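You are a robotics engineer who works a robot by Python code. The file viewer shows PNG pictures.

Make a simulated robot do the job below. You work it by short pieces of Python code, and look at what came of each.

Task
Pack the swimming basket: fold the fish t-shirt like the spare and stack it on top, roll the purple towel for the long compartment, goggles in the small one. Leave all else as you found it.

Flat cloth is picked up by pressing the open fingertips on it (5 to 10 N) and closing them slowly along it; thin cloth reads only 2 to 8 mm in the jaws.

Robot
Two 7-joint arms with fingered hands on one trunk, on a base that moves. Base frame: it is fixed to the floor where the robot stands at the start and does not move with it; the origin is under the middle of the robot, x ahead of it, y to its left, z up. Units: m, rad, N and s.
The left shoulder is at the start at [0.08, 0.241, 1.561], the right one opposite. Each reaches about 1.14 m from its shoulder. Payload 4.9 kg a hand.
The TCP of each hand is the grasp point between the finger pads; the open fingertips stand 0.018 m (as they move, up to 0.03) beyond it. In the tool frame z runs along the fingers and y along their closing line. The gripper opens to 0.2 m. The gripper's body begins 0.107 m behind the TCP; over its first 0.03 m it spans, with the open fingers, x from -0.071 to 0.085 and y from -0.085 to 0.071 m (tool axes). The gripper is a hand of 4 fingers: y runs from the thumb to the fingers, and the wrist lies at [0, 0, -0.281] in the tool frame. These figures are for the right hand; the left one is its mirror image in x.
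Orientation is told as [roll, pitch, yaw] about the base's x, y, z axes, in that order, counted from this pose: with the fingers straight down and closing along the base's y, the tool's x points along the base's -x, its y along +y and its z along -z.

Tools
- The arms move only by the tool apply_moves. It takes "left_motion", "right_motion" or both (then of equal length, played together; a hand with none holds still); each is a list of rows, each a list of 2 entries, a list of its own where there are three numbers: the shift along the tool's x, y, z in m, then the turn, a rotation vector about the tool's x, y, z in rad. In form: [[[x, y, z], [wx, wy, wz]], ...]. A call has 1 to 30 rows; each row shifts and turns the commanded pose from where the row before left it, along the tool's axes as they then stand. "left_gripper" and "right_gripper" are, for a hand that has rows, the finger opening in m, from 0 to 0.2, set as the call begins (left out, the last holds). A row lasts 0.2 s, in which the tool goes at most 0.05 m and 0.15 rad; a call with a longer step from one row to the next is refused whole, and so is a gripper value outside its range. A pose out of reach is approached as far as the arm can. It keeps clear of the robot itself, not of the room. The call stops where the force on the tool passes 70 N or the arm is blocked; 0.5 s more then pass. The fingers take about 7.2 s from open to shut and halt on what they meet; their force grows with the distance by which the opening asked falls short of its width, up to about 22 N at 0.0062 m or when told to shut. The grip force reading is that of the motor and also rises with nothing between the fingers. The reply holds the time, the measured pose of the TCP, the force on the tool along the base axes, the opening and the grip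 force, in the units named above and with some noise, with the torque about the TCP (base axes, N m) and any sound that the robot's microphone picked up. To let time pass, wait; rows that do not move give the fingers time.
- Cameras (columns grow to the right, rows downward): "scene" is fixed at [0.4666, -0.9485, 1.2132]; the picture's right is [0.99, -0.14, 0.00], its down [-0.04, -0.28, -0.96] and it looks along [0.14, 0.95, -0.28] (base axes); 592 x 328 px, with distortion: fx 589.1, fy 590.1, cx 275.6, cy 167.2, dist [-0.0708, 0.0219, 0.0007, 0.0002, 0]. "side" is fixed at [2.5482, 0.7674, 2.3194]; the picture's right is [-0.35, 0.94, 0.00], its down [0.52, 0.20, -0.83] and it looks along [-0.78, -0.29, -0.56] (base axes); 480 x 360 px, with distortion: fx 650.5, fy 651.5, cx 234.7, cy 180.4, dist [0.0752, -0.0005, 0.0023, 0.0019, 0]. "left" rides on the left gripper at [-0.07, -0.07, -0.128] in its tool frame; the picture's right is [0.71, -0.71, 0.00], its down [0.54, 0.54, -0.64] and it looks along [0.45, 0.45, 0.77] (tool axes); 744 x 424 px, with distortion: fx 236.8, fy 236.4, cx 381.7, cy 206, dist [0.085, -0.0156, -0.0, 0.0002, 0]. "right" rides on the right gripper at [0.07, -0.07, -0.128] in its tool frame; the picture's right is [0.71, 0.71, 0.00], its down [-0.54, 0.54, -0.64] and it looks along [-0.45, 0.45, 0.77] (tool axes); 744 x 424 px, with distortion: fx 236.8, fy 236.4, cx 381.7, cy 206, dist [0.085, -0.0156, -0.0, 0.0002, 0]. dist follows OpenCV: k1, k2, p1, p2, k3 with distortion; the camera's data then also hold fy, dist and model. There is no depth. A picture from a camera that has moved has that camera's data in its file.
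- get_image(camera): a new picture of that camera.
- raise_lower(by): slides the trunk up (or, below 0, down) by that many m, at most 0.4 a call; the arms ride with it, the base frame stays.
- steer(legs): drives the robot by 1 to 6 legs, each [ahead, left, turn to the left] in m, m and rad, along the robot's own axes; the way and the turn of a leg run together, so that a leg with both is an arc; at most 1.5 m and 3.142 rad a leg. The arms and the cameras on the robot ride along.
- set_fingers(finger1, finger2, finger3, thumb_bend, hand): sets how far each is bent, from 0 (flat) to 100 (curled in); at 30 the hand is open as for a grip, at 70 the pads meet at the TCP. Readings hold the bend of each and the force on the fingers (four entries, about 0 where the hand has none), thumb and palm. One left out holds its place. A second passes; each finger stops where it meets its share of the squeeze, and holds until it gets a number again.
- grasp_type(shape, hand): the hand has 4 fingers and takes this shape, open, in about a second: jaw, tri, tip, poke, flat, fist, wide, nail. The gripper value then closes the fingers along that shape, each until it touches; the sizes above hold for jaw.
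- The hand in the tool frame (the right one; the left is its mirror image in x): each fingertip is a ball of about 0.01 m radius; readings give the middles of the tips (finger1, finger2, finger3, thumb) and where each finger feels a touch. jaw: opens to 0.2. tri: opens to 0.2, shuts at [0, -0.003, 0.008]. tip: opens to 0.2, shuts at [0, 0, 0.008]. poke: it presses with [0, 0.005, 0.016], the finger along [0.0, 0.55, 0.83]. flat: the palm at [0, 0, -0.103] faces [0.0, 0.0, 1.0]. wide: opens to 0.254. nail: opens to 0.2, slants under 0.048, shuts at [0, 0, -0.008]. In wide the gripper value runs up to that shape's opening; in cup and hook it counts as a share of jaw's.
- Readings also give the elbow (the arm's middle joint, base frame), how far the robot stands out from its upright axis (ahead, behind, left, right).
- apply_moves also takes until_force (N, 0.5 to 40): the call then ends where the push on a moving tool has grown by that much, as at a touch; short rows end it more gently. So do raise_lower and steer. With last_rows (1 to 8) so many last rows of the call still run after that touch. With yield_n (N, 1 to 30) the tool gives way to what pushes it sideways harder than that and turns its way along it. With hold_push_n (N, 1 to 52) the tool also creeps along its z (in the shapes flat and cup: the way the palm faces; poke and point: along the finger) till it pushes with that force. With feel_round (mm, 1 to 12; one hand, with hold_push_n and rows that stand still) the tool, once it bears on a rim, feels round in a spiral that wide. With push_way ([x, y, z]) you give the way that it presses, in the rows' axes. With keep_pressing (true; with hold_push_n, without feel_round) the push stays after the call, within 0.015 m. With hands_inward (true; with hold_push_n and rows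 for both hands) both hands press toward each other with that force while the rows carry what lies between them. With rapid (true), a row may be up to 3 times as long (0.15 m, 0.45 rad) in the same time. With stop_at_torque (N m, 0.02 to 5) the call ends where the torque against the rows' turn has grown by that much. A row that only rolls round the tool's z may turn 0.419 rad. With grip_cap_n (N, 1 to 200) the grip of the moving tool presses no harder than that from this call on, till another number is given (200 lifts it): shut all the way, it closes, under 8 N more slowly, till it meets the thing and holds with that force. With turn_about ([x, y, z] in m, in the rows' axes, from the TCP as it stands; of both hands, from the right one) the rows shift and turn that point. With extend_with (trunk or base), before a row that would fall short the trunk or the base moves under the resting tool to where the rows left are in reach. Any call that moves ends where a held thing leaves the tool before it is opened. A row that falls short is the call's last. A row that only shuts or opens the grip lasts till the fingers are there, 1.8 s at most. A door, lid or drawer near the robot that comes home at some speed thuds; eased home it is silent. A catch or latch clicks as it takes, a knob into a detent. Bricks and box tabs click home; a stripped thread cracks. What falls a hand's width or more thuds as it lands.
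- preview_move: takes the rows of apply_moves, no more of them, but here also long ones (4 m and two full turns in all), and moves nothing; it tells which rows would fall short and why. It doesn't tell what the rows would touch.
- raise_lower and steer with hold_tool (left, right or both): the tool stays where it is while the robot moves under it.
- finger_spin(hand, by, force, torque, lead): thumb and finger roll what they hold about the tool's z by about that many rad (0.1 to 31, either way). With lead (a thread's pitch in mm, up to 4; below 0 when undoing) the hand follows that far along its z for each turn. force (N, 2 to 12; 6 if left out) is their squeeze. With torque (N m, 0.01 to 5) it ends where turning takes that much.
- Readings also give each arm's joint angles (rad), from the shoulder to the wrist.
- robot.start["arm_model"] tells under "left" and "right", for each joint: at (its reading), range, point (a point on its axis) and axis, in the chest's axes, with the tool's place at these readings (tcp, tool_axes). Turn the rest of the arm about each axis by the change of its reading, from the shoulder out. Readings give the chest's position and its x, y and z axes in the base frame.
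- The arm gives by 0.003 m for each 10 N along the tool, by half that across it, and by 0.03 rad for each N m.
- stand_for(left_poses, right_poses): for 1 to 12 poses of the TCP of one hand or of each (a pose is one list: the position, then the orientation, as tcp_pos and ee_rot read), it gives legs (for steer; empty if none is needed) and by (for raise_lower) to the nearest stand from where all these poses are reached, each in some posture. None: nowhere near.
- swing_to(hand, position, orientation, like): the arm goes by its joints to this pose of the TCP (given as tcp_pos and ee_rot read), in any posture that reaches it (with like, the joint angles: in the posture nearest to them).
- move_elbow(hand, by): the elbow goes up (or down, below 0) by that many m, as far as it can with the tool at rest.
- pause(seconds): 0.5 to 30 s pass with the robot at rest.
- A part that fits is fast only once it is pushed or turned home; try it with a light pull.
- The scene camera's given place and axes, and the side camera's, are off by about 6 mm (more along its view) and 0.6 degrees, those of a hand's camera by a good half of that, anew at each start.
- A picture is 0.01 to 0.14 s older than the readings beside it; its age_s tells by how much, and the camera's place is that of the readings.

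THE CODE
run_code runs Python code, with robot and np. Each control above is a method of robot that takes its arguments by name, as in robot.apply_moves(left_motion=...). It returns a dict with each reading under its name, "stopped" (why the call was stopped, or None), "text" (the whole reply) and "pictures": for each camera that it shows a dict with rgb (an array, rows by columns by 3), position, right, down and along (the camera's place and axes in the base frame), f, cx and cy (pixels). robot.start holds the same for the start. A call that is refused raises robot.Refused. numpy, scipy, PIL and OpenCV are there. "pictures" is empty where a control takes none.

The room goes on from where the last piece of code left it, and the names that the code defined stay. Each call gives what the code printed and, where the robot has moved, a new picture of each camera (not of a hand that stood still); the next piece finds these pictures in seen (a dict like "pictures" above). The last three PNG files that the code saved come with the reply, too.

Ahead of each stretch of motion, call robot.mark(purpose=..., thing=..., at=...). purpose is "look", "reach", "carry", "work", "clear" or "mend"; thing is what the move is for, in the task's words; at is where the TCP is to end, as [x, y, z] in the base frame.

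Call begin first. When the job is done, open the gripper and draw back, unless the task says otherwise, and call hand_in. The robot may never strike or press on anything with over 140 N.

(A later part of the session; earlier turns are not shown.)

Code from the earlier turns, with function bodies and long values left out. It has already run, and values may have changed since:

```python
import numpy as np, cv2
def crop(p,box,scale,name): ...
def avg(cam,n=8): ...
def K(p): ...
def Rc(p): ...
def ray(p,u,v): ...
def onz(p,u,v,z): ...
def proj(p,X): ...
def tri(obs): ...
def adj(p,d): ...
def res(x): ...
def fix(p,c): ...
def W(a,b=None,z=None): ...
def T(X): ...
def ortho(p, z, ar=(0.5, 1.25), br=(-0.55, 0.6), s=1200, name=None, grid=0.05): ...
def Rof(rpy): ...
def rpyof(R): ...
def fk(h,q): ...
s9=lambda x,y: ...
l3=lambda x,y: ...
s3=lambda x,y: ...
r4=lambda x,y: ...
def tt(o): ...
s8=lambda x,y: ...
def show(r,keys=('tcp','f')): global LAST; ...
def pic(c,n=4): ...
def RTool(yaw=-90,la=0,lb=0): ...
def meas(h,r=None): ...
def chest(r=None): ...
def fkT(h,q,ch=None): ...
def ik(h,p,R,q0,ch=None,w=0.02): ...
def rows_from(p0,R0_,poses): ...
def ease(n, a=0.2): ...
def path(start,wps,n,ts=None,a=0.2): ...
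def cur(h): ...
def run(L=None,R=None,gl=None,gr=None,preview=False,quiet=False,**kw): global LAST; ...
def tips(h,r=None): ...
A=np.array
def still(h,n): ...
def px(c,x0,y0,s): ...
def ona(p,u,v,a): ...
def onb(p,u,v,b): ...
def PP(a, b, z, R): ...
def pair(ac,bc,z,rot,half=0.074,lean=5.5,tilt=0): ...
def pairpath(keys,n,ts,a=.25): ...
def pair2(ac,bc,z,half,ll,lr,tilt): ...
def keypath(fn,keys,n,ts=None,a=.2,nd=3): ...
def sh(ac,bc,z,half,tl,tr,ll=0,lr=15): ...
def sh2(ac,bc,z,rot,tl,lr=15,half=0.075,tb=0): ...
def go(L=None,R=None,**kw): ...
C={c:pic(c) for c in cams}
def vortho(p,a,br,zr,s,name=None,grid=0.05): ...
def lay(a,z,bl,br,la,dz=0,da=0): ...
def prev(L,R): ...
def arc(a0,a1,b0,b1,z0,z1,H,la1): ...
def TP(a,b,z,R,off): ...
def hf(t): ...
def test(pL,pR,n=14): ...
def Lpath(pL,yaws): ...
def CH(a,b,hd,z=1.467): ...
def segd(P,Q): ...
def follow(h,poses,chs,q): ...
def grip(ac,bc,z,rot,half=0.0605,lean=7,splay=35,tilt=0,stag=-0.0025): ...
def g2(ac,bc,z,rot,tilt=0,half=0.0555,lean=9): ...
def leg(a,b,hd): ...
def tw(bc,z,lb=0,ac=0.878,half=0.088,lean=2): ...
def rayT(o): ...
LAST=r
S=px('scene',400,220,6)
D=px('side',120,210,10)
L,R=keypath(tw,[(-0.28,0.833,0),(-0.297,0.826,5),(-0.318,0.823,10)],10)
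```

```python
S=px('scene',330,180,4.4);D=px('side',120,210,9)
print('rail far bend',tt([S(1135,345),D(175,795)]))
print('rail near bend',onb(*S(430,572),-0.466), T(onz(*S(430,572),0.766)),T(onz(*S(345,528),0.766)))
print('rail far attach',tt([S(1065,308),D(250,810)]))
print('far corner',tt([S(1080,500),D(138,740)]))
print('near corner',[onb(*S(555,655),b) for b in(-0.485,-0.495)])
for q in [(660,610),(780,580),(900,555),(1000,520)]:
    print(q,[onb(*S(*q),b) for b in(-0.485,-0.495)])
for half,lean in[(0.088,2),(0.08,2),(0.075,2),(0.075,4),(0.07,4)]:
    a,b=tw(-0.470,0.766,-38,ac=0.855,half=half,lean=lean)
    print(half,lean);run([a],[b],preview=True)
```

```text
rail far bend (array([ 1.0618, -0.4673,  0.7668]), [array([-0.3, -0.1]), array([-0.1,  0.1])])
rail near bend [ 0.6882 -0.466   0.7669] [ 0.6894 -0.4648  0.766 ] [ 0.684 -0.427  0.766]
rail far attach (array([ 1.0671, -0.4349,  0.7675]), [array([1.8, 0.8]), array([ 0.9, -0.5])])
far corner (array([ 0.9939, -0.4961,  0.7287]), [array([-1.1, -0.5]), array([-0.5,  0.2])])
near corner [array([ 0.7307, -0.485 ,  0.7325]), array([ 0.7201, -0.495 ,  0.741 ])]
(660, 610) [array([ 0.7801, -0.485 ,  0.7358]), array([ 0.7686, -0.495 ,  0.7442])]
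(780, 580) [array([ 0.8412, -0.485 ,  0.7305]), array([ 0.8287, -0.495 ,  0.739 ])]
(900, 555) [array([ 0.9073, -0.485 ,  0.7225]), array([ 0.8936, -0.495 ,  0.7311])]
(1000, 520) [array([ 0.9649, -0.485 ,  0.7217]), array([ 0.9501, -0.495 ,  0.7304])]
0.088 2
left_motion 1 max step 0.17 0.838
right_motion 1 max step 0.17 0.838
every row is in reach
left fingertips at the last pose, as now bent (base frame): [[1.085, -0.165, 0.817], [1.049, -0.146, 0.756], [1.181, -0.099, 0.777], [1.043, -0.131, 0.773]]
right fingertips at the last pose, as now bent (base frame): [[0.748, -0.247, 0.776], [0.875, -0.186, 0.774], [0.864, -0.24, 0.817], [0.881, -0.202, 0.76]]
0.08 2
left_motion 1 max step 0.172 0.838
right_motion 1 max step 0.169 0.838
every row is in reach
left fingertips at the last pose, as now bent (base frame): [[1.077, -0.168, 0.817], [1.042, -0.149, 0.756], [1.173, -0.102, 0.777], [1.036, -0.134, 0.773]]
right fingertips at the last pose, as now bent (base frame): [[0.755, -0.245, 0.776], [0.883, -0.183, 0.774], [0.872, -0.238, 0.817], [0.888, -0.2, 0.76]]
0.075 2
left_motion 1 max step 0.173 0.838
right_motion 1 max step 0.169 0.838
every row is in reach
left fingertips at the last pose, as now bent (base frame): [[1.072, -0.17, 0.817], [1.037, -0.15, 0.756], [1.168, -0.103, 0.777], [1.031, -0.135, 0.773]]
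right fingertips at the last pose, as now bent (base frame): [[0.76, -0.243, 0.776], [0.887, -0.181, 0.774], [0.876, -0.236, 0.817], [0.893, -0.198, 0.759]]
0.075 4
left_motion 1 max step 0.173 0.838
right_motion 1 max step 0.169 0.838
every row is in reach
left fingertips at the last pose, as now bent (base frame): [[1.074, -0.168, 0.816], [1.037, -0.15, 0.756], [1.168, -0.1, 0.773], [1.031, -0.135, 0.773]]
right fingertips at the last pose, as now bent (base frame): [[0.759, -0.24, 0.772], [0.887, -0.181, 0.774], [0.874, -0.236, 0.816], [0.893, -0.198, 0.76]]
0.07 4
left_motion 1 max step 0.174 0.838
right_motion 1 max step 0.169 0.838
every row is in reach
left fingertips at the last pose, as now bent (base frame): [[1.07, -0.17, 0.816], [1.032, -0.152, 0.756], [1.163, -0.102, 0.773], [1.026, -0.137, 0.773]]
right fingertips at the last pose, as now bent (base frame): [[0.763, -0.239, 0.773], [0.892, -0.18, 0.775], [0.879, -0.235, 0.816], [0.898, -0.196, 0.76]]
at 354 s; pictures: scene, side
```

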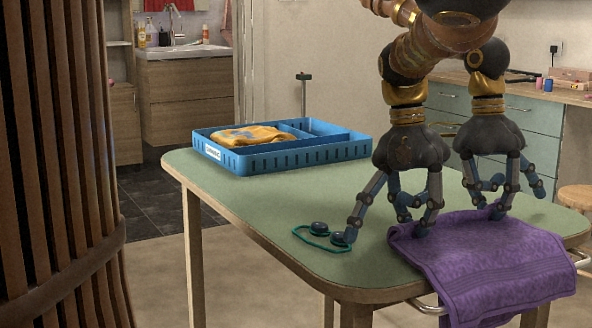

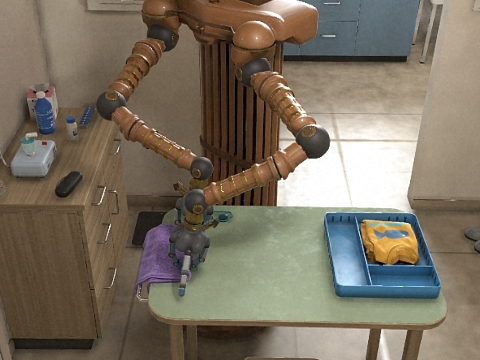

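```python
robot.mark(purpose='clear',thing='purple towel',at=list(W(0.878,-0.325,0.866)))
show(robot.set_fingers(hand='left',thumb_bend=64,finger2=62))
show(robot.set_fingers(hand='right',finger2=64,thumb_bend=62))
robot.mark(purpose='reach',thing='purple towel',at=list(W(0.858,-0.476,0.772)))
ks=[(-0.318,0.823,10,0.878,0.088),(-0.324,0.858,5,0.877,0.088),(-0.39,0.878,-14,0.868,0.083),(-0.455,0.852,-32,0.859,0.078),(-0.467,0.81,-37,0.858,0.078),(-0.471,0.765,-37,0.858,0.078)]
L,R=keypath(tw,ks,24,ts=np.cumsum([0.04,0.06,0.065,0.05,0.07]))
prev(L,R)
r=go(L,R)
print(r['left_bend'],r['right_bend'],T(r['right_elbow']))
print(tips('left'),tips('right'))
for c in ['scene','side']:
    C[c]=pic(c,3)
crop(C['side'],(70,190,220,320),7,'d.png')
```

```text
t 355.8 stopped None
left T [ 0.9672 -0.316   0.8313] rpyT [ 10.   -1.8 179.6] F [-0.6 -1.6 -0.3] w 0.0566 gf 0.0 ff [0.0, 0.0, 0.0, 0.0, 0.0, 0.1]
right T [ 0.7905 -0.3151  0.8311] rpyT [-10.1  -1.9   0.3] F [ 0.2  1.9 -0.3] w 0.1262 gf 0.0 ff [0.0, 0.1, 0.0, 0.0, 0.1, 0.0]
t 357.0 stopped None
left T [ 0.9672 -0.316   0.8313] rpyT [ 10.   -1.8 179.6] F [-0.7 -1.5 -0.3] w 0.0566 gf 0.0 ff [0.1, 0.1, 0.0, 0.0, 0.0, 0.0]
right T [ 0.7905 -0.3151  0.8311] rpyT [-10.1  -1.9   0.3] F [ 0.2  1.8 -0.4] w 0.1288 gf 0.1 ff [0.0, 0.0, 0.0, 0.1, 0.1, 0.0]
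left_motion 24 max step 0.022 0.094
right_motion 24 max step 0.022 0.094
every row is in reach
left fingertips at the last pose, as now bent (base frame): [[1.078, -0.167, 0.816], [1.047, -0.163, 0.747], [1.175, -0.102, 0.776], [1.034, -0.125, 0.78]]
right fingertips at the last pose, as now bent (base frame): [[0.76, -0.244, 0.775], [0.884, -0.173, 0.78], [0.876, -0.236, 0.816], [0.898, -0.213, 0.748]]
t 362.2 stopped None
left T [ 0.9375 -0.4758  0.7718] rpyT [ -36.8   -1.6 -178.8] F [ 0.6 -1.   1.2] w 0.0566 gf 0.0 ff [0.0, 0.0, 0.0, 0.0, 0.0, 0.1]
right T [ 0.7794 -0.4756  0.7724] rpyT [36.9 -1.5 -1.3] F [ 0.2 -1.8  1.8] w 0.1277 gf 0.0 ff [0.0, 0.0, 0.0, 0.1, 0.0, 0.0]
["left joints allow a turn about the tool's z of: [2.793, -3.142]", "right joints allow a turn about the tool's z of: [4.887, -1.571]"]
[100.0, 62.0, 0.0, 65.0] [6.0, 65.0, 100.0, 63.0] [ 0.3846 -0.7659  1.107 ]
[[ 0.9645 -0.5092  0.8169]
 [ 0.9379 -0.4955  0.747 ]
 [ 1.0775 -0.4791  0.7756]
 [ 0.9373 -0.4548  0.78  ]] [[ 0.6395 -0.4777  0.7772]
 [ 0.78   -0.4529  0.7802]
 [ 0.7519 -0.5097  0.8175]
 [ 0.78   -0.4931  0.7516]]
at 362 s; pictures: scene, right, left, side, d.png
```

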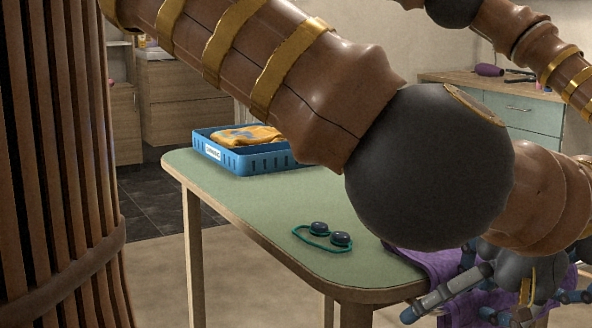

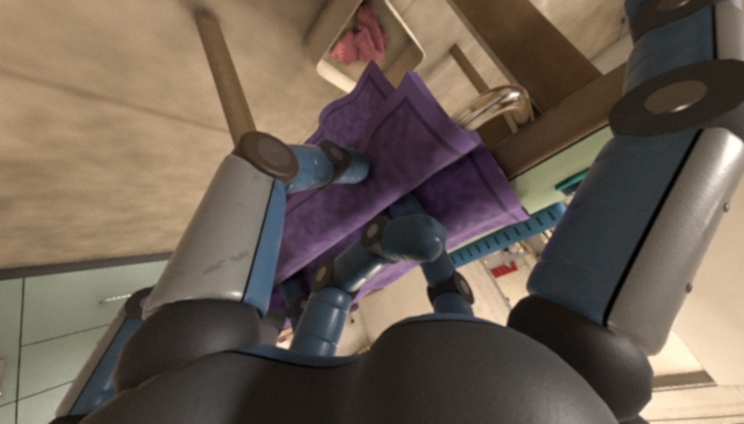

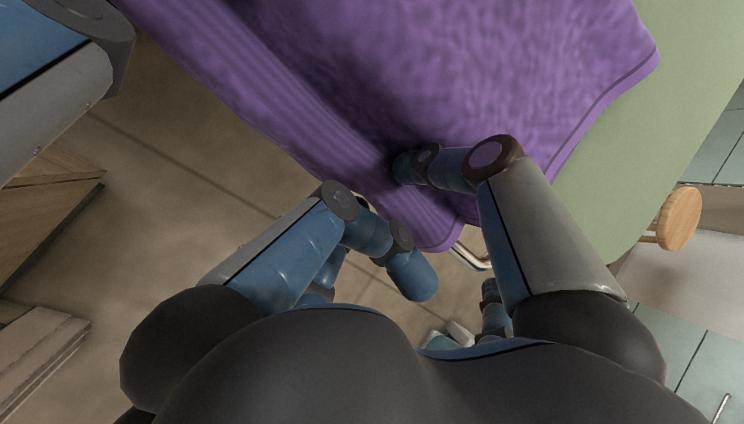

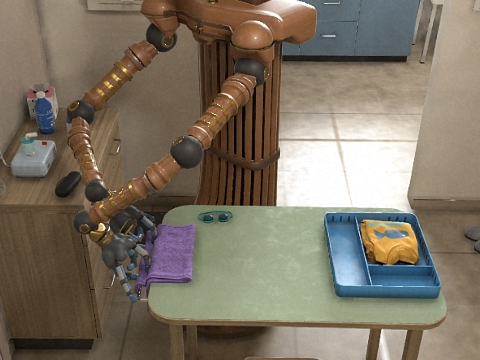

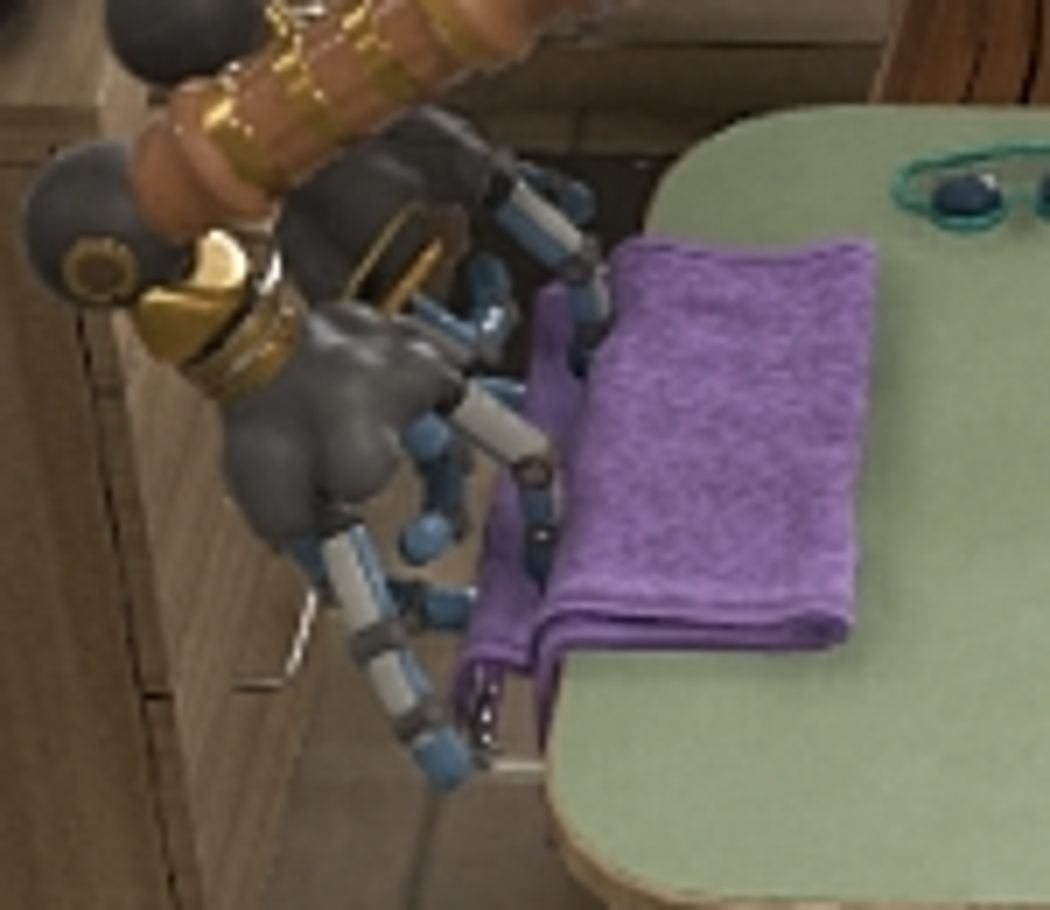

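```python
def gap(h,r=None):
    r=r or LAST;t=r[h+'_fingertips'];return round(t[1][1]-t[3][1]-0.02,4),round((t[1][1]+t[3][1])/2,4)
robot.mark(purpose='work',thing='purple towel',at=list(W(0.858,-0.476,0.772)))
r=show(robot.set_fingers(hand='left',thumb_bend=73,finger2=74))
r=show(robot.set_fingers(hand='right',finger2=74,thumb_bend=73))
print(r['left_bend'],r['right_bend'],gap('left'),gap('right'))
print(tips('left')[[1,3]],tips('right')[[1,3]])
```

```text
t 363.5 stopped None
left T [ 0.9371 -0.474   0.7742] rpyT [ -37.2   -1.7 -178.7] F [-2.   4.8  9.1] w 0.0585 gf 0.1 ff [0.1, 0.0, 0.0, 0.0, 0.1, 0.0]
right T [ 0.7793 -0.475   0.7726] rpyT [36.9 -1.5 -1.3] F [ 0.4 -1.8  2.1] w 0.1277 gf 0.1 ff [0.0, 0.0, 0.0, 0.1, 0.1, 0.0]
t 364.7 stopped None
left T [ 0.9371 -0.4752  0.7743] rpyT [ -37.2   -1.7 -178.8] F [-1.2  3.7  8.7] w 0.0593 gf 0.2 ff [0.0, 0.1, 0.1, 0.1, 0.0, 0.0]
right T [ 0.7792 -0.4777  0.7721] rpyT [36.7 -1.5 -1.4] F [ 0.  -3.1  2.1] w 0.1269 gf 0.0 ff [0.0, 0.0, 0.1, 0.0, 0.0, 0.0]
[100.0, 65.0, 0.0, 70.0] [6.0, 66.0, 100.0, 70.0] (0.0153, 0.0017) (0.0154, 0.0003)
[[ 0.9363 -0.484   0.754 ]
 [ 0.9365 -0.4558  0.7752]] [[ 0.7799 -0.4573  0.7748]
 [ 0.7798 -0.4856  0.7535]]
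at 365 s; pictures: scene, side
```

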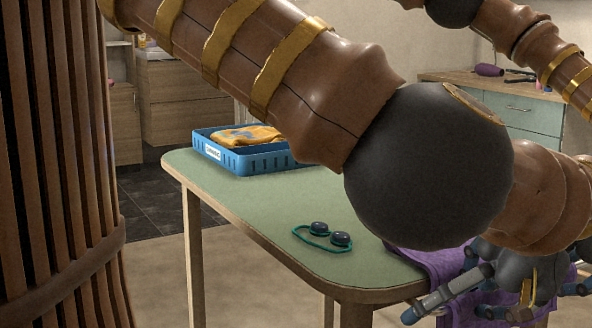

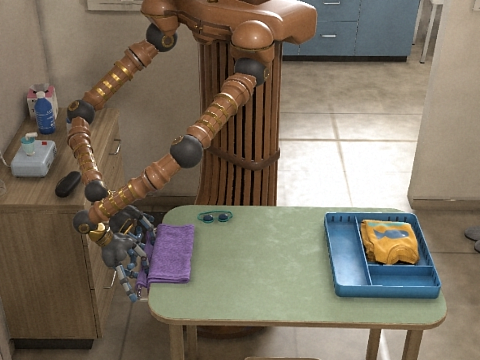

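```python
robot.mark(purpose='carry',thing='purple towel',at=list(W(0.858,-0.486,0.786)))
def back(d,ul=0,ur=0,n=5):
    u=A([0,np.cos(np.radians(37)),np.sin(np.radians(37))]);w=A([0,-u[2],u[1]])
    o=[]
    for h,k in(('left',ul),('right',ur)):
        p,R=cur(h);o.append(path((p,R),[(p+w*d+u*k,R)],n))
    return run(*o)
r=back(0.009,0.002,0.0,5)
print(r['left_bend'],r['right_bend'],gap('left'),gap('right'))
show(robot.set_fingers(hand='left',thumb_bend=73,finger2=74))
r=show(robot.set_fingers(hand='right',finger2=74,thumb_bend=73))
print(r['left_bend'],r['right_bend'],gap('left'),gap('right'))
print(tips('left')[[1,3]],tips('right')[[1,3]])
```

```text
t 366.2 stopped None
left T [ 0.9372 -0.4788  0.7801] rpyT [ -37.1   -1.7 -178.8] F [0.7 2.1 1.7] w 0.0581 gf 0.1 ff [0.0, 0.0, 0.0, 0.1, 0.0, 0.0]
right T [ 0.7798 -0.4803  0.7773] rpyT [37.  -1.6 -1.4] F [ 0.1 -1.8 -0.9] w 0.1273 gf 0.2 ff [0.1, 0.0, 0.1, 0.0, 0.0, 0.2]
["left joints allow a turn about the tool's z of: [2.793, -3.142]", "right joints allow a turn about the tool's z of: [4.887, -1.571]"]
[100.0, 65.0, 0.0, 70.0] [6.0, 66.0, 100.0, 70.0] (0.0131, 0.003) (0.0154, 0.0)
t 367.4 stopped None
left T [ 0.9367 -0.4809  0.7818] rpyT [ -37.    -1.7 -178.8] F [-0.7 -0.1  5.9] w 0.0566 gf 0.1 ff [0.0, 0.0, 0.0, 0.0, 0.0, 0.1]
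right T [ 0.7801 -0.4822  0.7792] rpyT [37.  -1.7 -1.4] F [ 0.9 -3.4 -2. ] w 0.1273 gf 0.1 ff [0.0, 0.1, 0.0, 0.0, 0.0, 0.0]
t 368.6 stopped None
left T [ 0.9366 -0.4814  0.7821] rpyT [ -37.    -1.6 -178.8] F [-0.1 -0.4  5.7] w 0.0566 gf 0.1 ff [0.0, 0.0, 0.0, 0.1, 0.1, 0.0]
right T [ 0.7801 -0.4843  0.7807] rpyT [37.  -1.7 -1.5] F [-0.6 -9.3  2.2] w 0.1269 gf 0.1 ff [0.0, 0.1, 0.0, 0.0, 0.0, 0.0]
[100.0, 66.0, 0.0, 70.0] [6.0, 68.0, 100.0, 70.0] (0.0088, 0.0021) (0.0106, 0.0004)
[[ 0.9349 -0.4887  0.7645]
 [ 0.9368 -0.4668  0.7833]] [[ 0.7803 -0.466   0.7825]
 [ 0.7802 -0.4904  0.7641]]
at 369 s; pictures: scene, right, left, side
```

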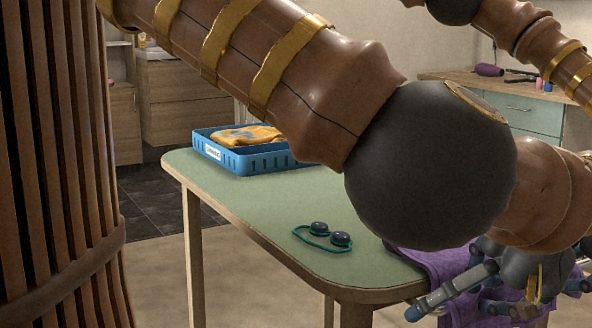

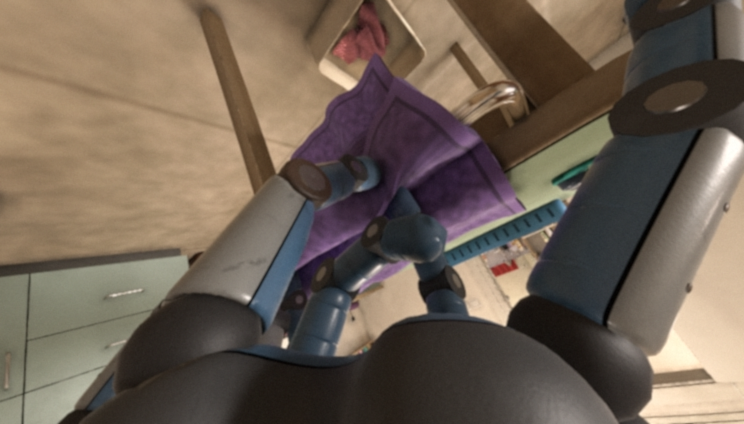

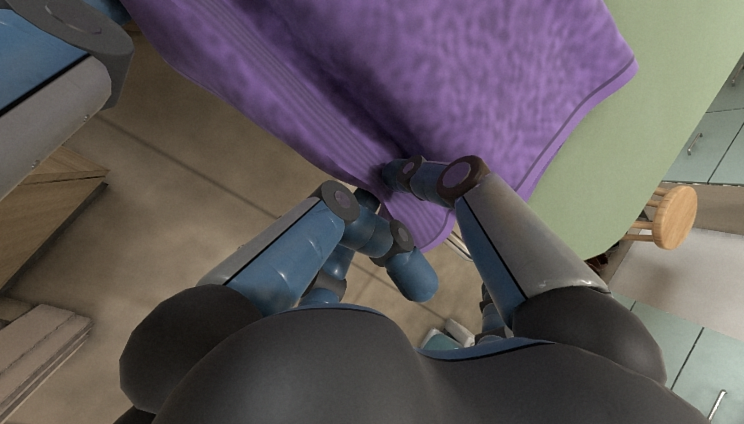

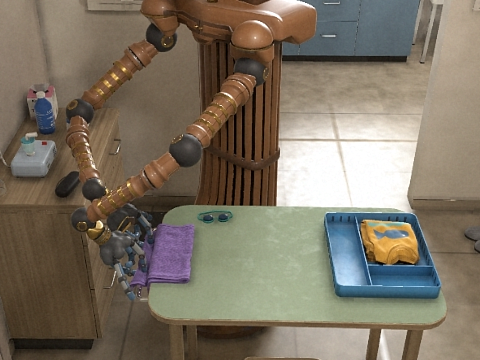

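```python
r=back(0.007,0.001,-0.001,4)
print(r['left_bend'],r['right_bend'],gap('left'),gap('right'))
for h in('left','right'):
    if gap(h)[0]>0.0055:
        r=show(robot.set_fingers(hand=h,thumb_bend=73,finger2=74))
print(r['left_bend'],r['right_bend'],gap('left'),gap('right'))
print(tips('left')[[1,3]],tips('right')[[1,3]])
```

```text
t 371.0 stopped None
left T [ 0.9368 -0.4836  0.7862] rpyT [ -36.9   -1.7 -178.7] F [ 0.8 -2.  -0.3] w 0.0543 gf 0.0 ff [0.0, 0.0, 0.0, 0.0, 0.0, 0.1]
right T [ 0.7797 -0.4864  0.7842] rpyT [37.  -1.7 -1.4] F [-1.  -2.  -1.2] w 0.1265 gf 0.2 ff [0.0, 0.0, 0.0, 0.1, 0.1, 0.0]
["left joints allow a turn about the tool's z of: [2.793, -3.142]", "right joints allow a turn about the tool's z of: [4.887, -1.571]"]
[100.0, 67.0, 0.0, 70.0] [6.0, 69.0, 100.0, 70.0] (0.0053, 0.0046) (0.0058, -0.0006)
t 371.9 stopped None
left T [ 0.9368 -0.4839  0.7863] rpyT [ -36.8   -1.7 -178.8] F [ 0.8 -1.9 -0.1] w 0.0543 gf 0.1 ff [0.1, 0.0, 0.0, 0.0, 0.1, 0.0]
right T [ 0.7797 -0.4865  0.7842] rpyT [37.1 -1.7 -1.4] F [-0.8 -1.8 -1.1] w 0.1265 gf 0.0 ff [0.1, 0.0, 0.0, 0.1, 0.0, 0.0]
[100.0, 67.0, 0.0, 70.0] [6.0, 69.0, 100.0, 70.0] (0.0053, 0.0046) (0.0058, -0.0006)
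[[ 0.9355 -0.4922  0.7688]
 [ 0.9374 -0.4731  0.7854]] [[ 0.7806 -0.4715  0.7848]
 [ 0.7799 -0.4919  0.769 ]]
at 372 s; pictures: scene, right, left, side
```

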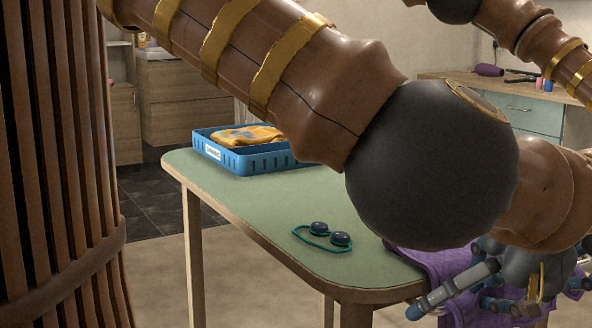

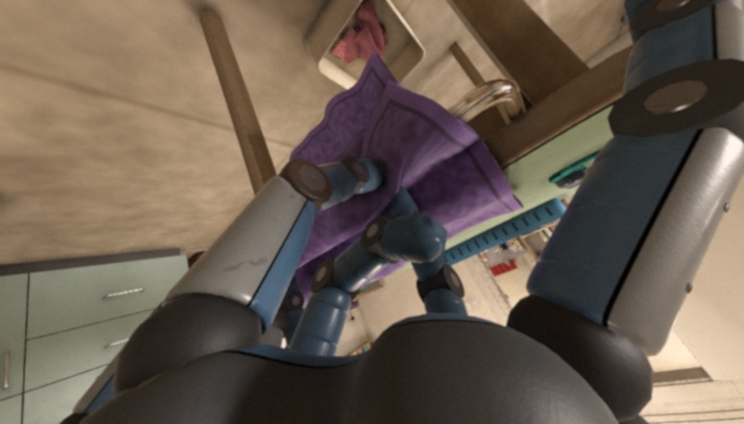

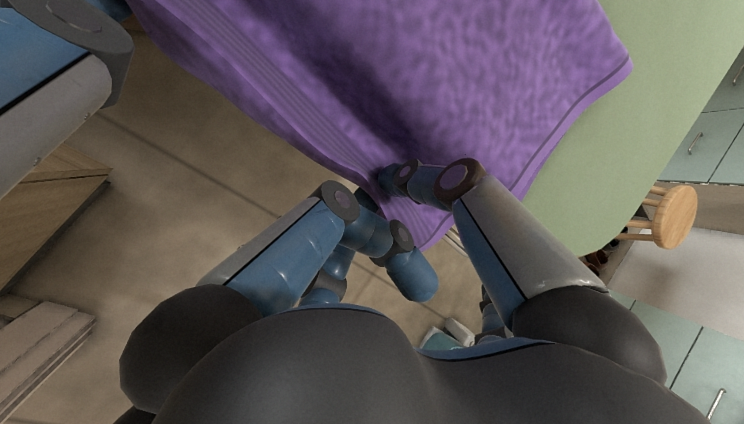

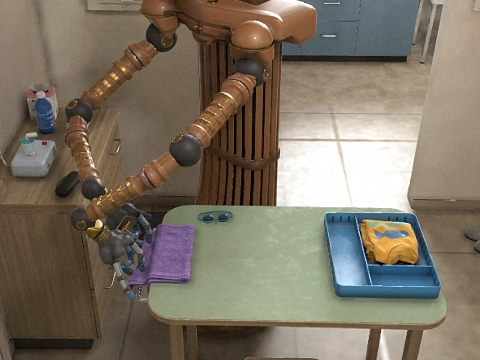

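```python
robot.mark(purpose='carry',thing='purple towel',at=list(W(0.893,0.08,0.858)))
ks=[(-0.487,0.815,-36,0.858),(-0.46,0.885,-28,0.865),(-0.36,0.935,-17,0.88),(-0.22,0.925,-8,0.892),(-0.08,0.875,-2,0.893),(0.08,0.85,0,0.893)]
Ws=[tw(*k,half=0.078) for k in ks]
ts=np.cumsum([0.045,0.075,0.11,0.14,0.16,0.18])
L=path(cur('left'),[w[0] for w in Ws],30,ts=ts,a=0.15);R=path(cur('right'),[w[1] for w in Ws],30,ts=ts,a=0.15)
prev(L,R)
```

```text
left_motion 30 max step 0.032 0.052
right_motion 30 max step 0.032 0.052
right hand would fall short: row 29 (row 29: the arm would meet the other arm; short by 0.007 m and 0.0 rad; the last pose is in reach with the trunk moved by -0.05 m; with extend_with the robot looks for a place from which the rows are in reach)
left fingertips at the last pose, as now bent (base frame): [[0.919, 0.401, 0.914], [0.898, 0.376, 0.849], [1.025, 0.438, 0.863], [0.89, 0.4, 0.851]]
right fingertips at the last pose, as now bent (base frame): [[0.612, 0.297, 0.862], [0.741, 0.354, 0.849], [0.718, 0.333, 0.913], [0.749, 0.33, 0.848]]
at 372 s; pictures: scene, side
```

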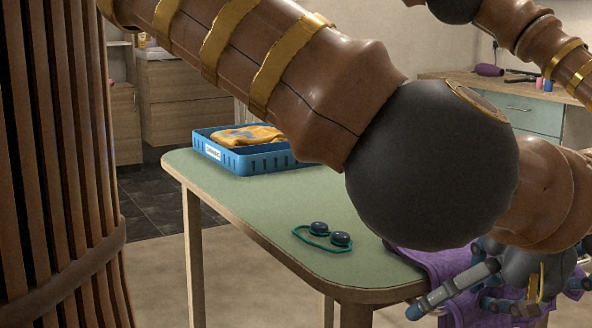

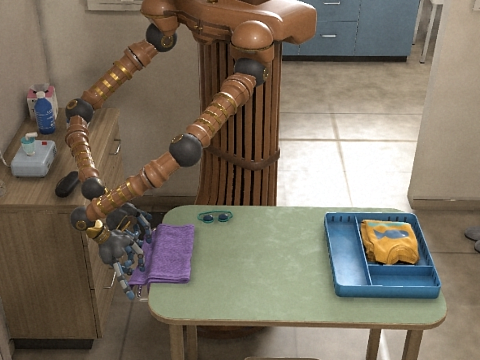

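```python
def mk(bend,lbe,lean):
    ks=[(-0.487,0.815,-36,0.858,0.078,2),(-0.46,0.885,-28,0.865,0.078,2),(-0.36,0.935,-17,0.88,0.078,2),(-0.22,0.925,min(-8,lbe),0.892,0.078,2+(lean-2)*.3),(-0.08,0.875,min(-2,lbe),0.893,0.078,2+(lean-2)*.7),(bend,0.85,lbe,0.893,0.078,lean)]
    Ws=[tw(*k) for k in ks]
    return path(cur('left'),[w[0] for w in Ws],30,ts=ts,a=0.15),path(cur('right'),[w[1] for w in Ws],30,ts=ts,a=0.15)
for v in[(0.08,0,5),(0.08,-8,4),(0.07,0,4)]:
    print(v);prev(*mk(*v))
```

```text
(0.08, 0, 5)
left_motion 30 max step 0.032 0.052
right_motion 30 max step 0.032 0.052
every row is in reach
left fingertips at the last pose, as now bent (base frame): [[0.922, 0.403, 0.912], [0.898, 0.376, 0.849], [1.026, 0.438, 0.855], [0.89, 0.4, 0.851]]
right fingertips at the last pose, as now bent (base frame): [[0.612, 0.297, 0.855], [0.741, 0.354, 0.849], [0.715, 0.332, 0.912], [0.749, 0.33, 0.848]]
(0.08, -8, 4)
left_motion 30 max step 0.032 0.052
right_motion 30 max step 0.032 0.052
every row is in reach
left fingertips at the last pose, as now bent (base frame): [[0.924, 0.394, 0.912], [0.898, 0.376, 0.846], [1.026, 0.437, 0.858], [0.89, 0.4, 0.852]]
right fingertips at the last pose, as now bent (base frame): [[0.612, 0.296, 0.857], [0.741, 0.354, 0.851], [0.719, 0.324, 0.911], [0.749, 0.33, 0.846]]
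(0.07, 0, 4)
left_motion 30 max step 0.032 0.052
right_motion 30 max step 0.032 0.052
every row is in reach
left fingertips at the last pose, as now bent (base frame): [[0.924, 0.393, 0.913], [0.901, 0.367, 0.849], [1.029, 0.429, 0.858], [0.893, 0.39, 0.851]]
right fingertips at the last pose, as now bent (base frame): [[0.615, 0.287, 0.857], [0.744, 0.344, 0.849], [0.719, 0.323, 0.912], [0.753, 0.321, 0.848]]
at 372 s; pictures: scene, side
```

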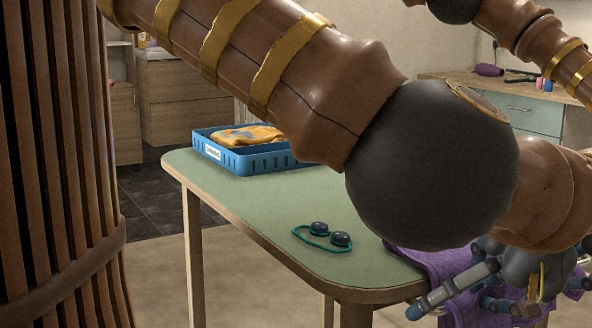

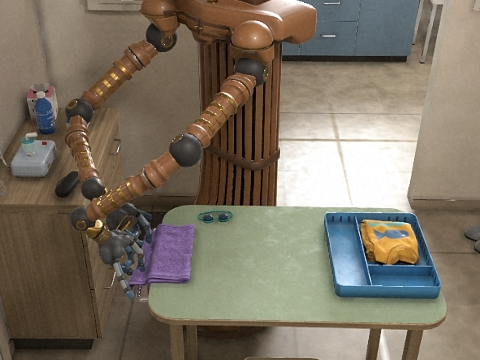

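```python
L,R=mk(0.08,-8,4)
r=run(L,R)
print(r['left_bend'],r['right_bend'],gap('left'),gap('right'))
for c in ['scene','side']:
    C[c]=pic(c,4)
crop(C['scene'],(240,100,592,310),3.4,'s.png')
crop(C['side'],(130,190,350,330),5,'d.png')
```

```text
t 379.1 stopped None
left T [0.9719 0.0798 0.8575] rpyT [  -8.1   -4.1 -179.6] F [ 1.1 -2.2  0.5] w 0.054 gf 0.2 ff [0.0, 0.1, 0.1, 0.1, 0.1, 0.1]
right T [0.8158 0.0796 0.8566] rpyT [ 8.  -4.1 -0.4] F [ 0.1 -0.1  0.4] w 0.1262 gf 0.1 ff [0.0, 0.0, 0.0, 0.0, 0.1, 0.0]
["left joints allow a turn about the tool's z of: [2.269, -3.665]", "right joints allow a turn about the tool's z of: [3.491, -2.443]"]
[100.0, 68.0, 0.0, 70.0] [6.0, 70.0, 100.0, 70.0] (0.0018, 0.0041) (0.0027, -0.001)
at 379 s; pictures: scene, right, left, side, s.png, d.png
```

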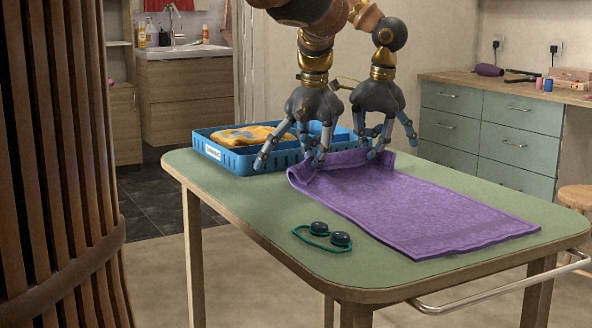

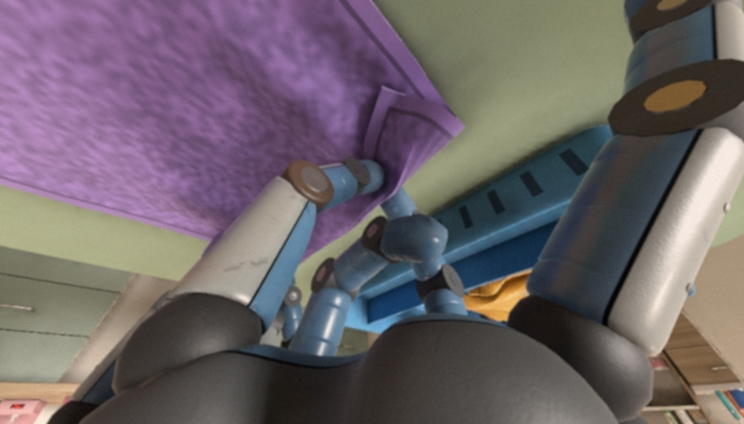

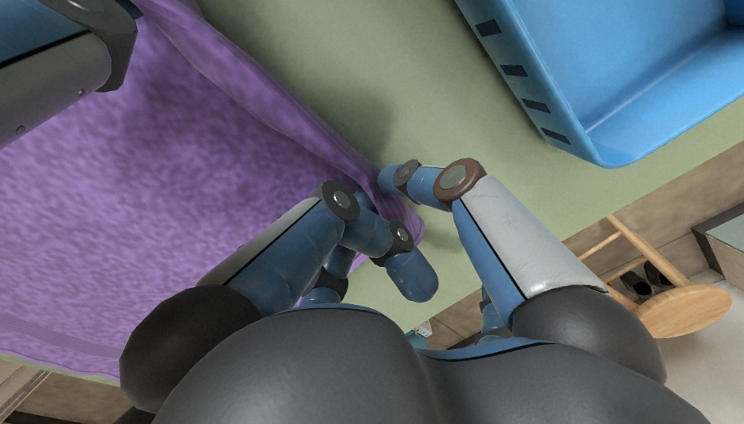

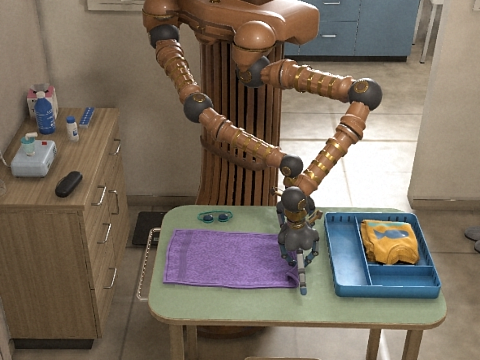

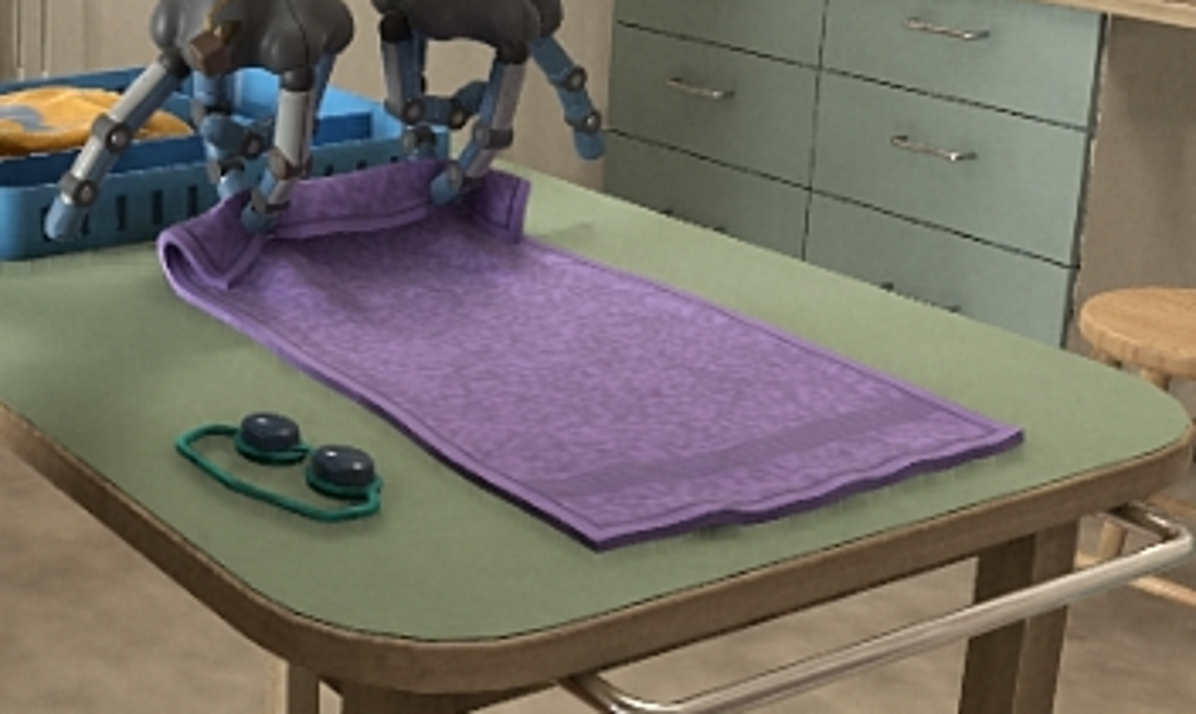

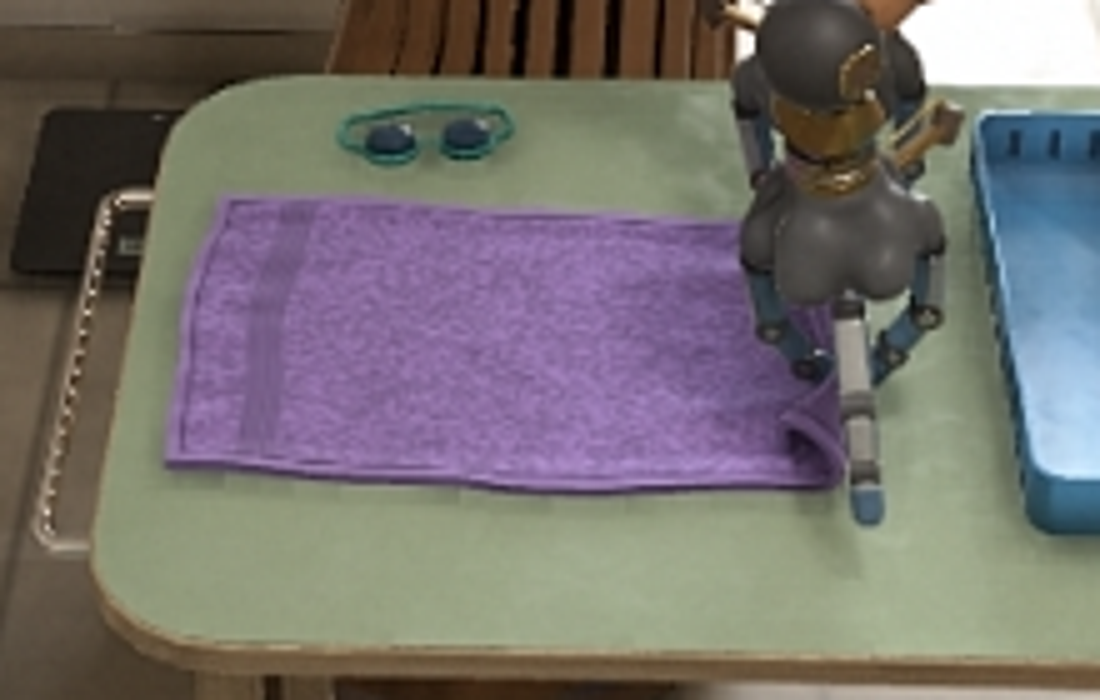

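```python
for c in ['scene','side']:
    C[c]=pic(c,8)
crop(C['scene'],(275,130,415,210),8,'s.png')
ortho(C['side'],0.807,(0.6,1.12),(-0.46,0.22),1500,'o.png')
crop(C['side'],(265,240,325,300),14,'d.png')
```

```text
at 379 s; pictures: s.png, o.png, d.png
```

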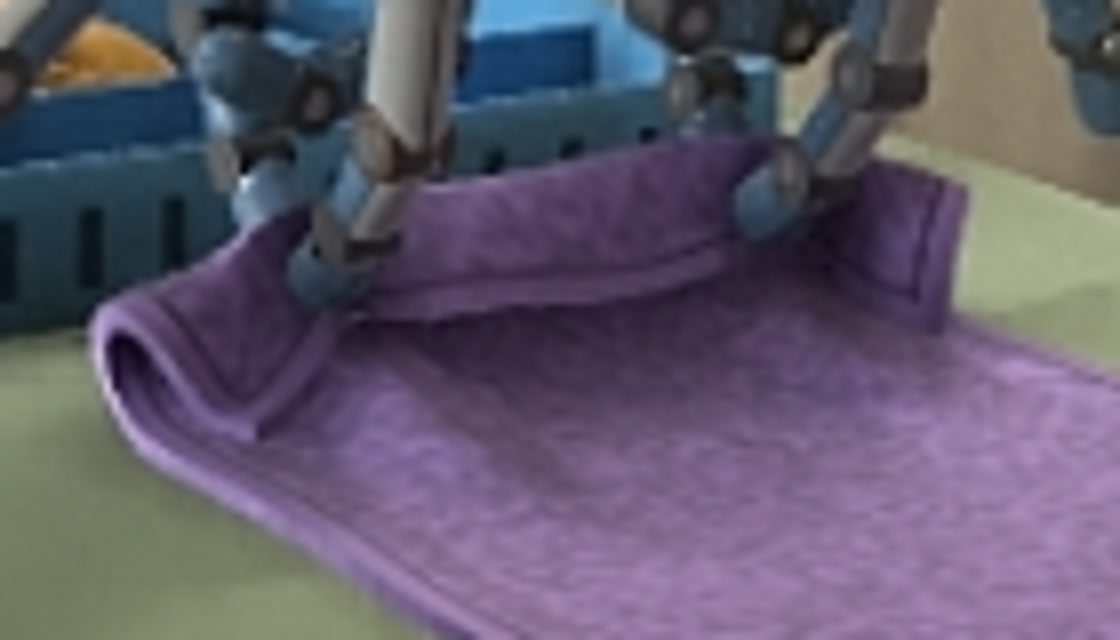

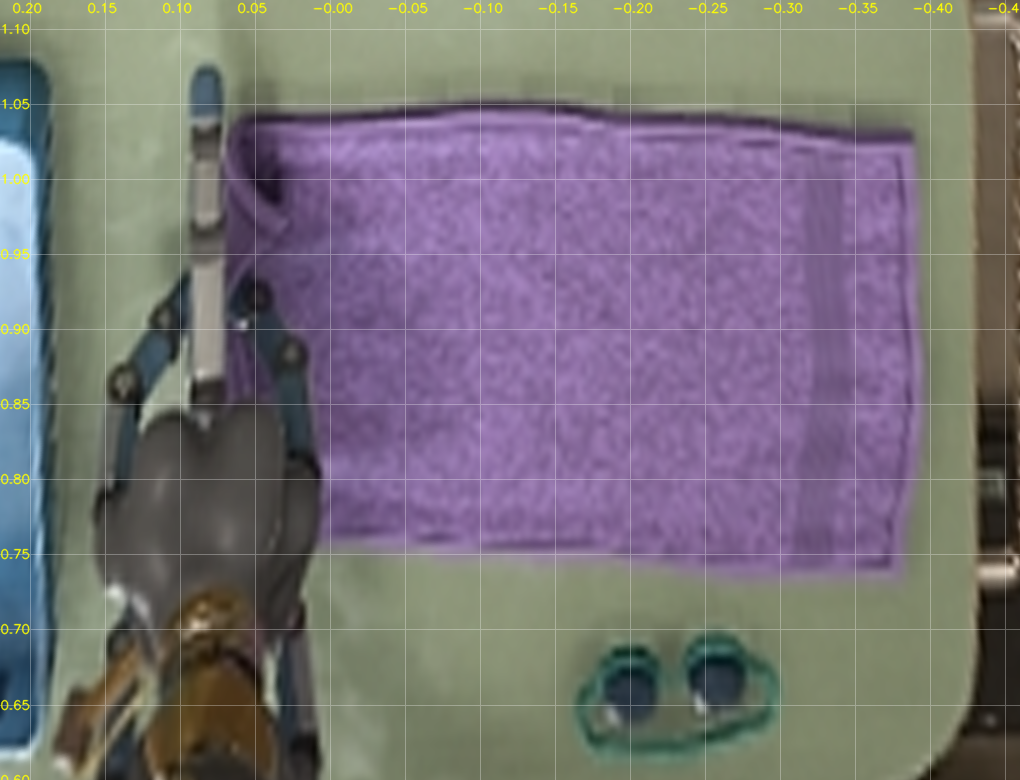

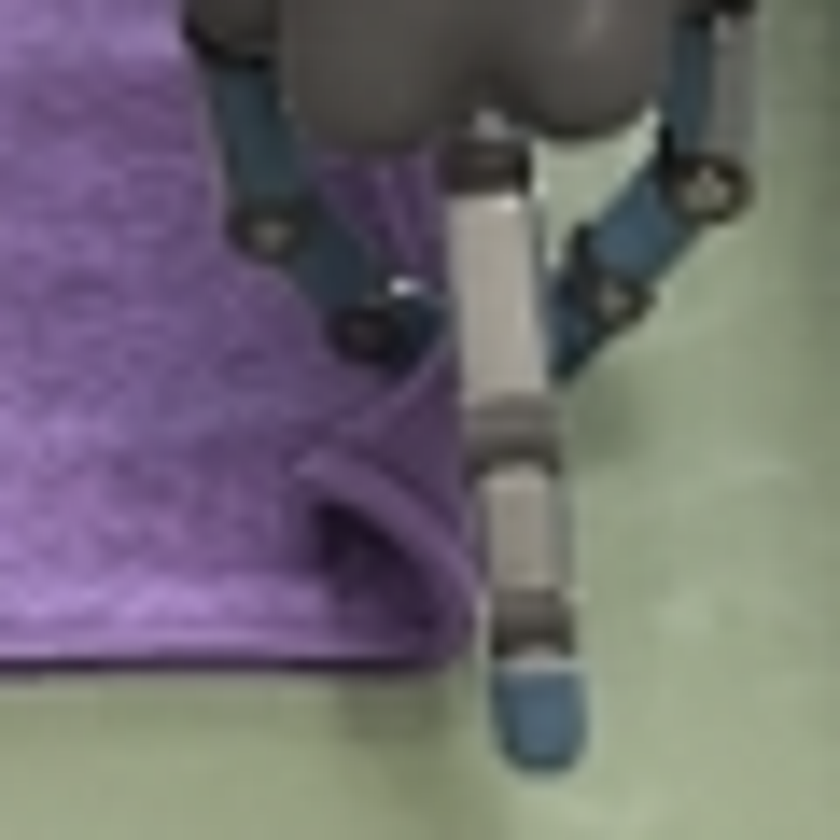

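```python
def tw2(bc,z,lb=0,ac=0.893,half=0.078,lean=4): return tw(bc,z,lb,ac,half,lean)
robot.mark(purpose='work',thing='purple towel',at=list(W(0.893,-0.013,0.835)))
ks=[(0.08,0.85,-8),(0.056,0.863,-20),(0.026,0.859,-33),(0.003,0.843,-41),(-0.008,0.830,-43)]
L,R=keypath(tw2,ks,18,nd=2)
prev(L,R)
r=run(L,R)
print(r['left_bend'],r['right_bend'],gap('left'),gap('right'))
for c in ['scene','side']:
    C[c]=pic(c,6)
crop(C['scene'],(275,130,455,230),6,'s.png')
crop(C['side'],(230,230,310,300),12,'d.png')
```

```text
left_motion 18 max step 0.008 0.057
right_motion 18 max step 0.008 0.057
every row is in reach
left fingertips at the last pose, as now bent (base frame): [[0.964, 0.278, 0.876], [0.924, 0.299, 0.819], [1.056, 0.35, 0.836], [0.92, 0.313, 0.836]]
right fingertips at the last pose, as now bent (base frame): [[0.642, 0.208, 0.835], [0.772, 0.266, 0.837], [0.759, 0.209, 0.875], [0.777, 0.252, 0.82]]
t 383.1 stopped None
left T [ 0.9718 -0.0122  0.8355] rpyT [ -42.8   -3.  -177.3] F [-0.6  1.   1.4] w 0.0543 gf 0.0 ff [0.0, 0.0, 0.1, 0.1, 0.0, 0.1]
right T [ 0.8153 -0.0129  0.8351] rpyT [42.9 -3.2 -2.6] F [ 0.1  0.9 -0.2] w 0.1262 gf 0.0 ff [0.1, 0.1, 0.1, 0.0, 0.1, 0.0]
["left joints allow a turn about the tool's z of: [2.793, -3.316]", "right joints allow a turn about the tool's z of: [3.84, -2.094]"]
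[100.0, 68.0, 0.0, 70.0] [6.0, 70.0, 100.0, 70.0] (0.0021, 0.0033) (0.0022, 0.0001)
at 383 s; pictures: scene, right, left, side, s.png, d.png
```

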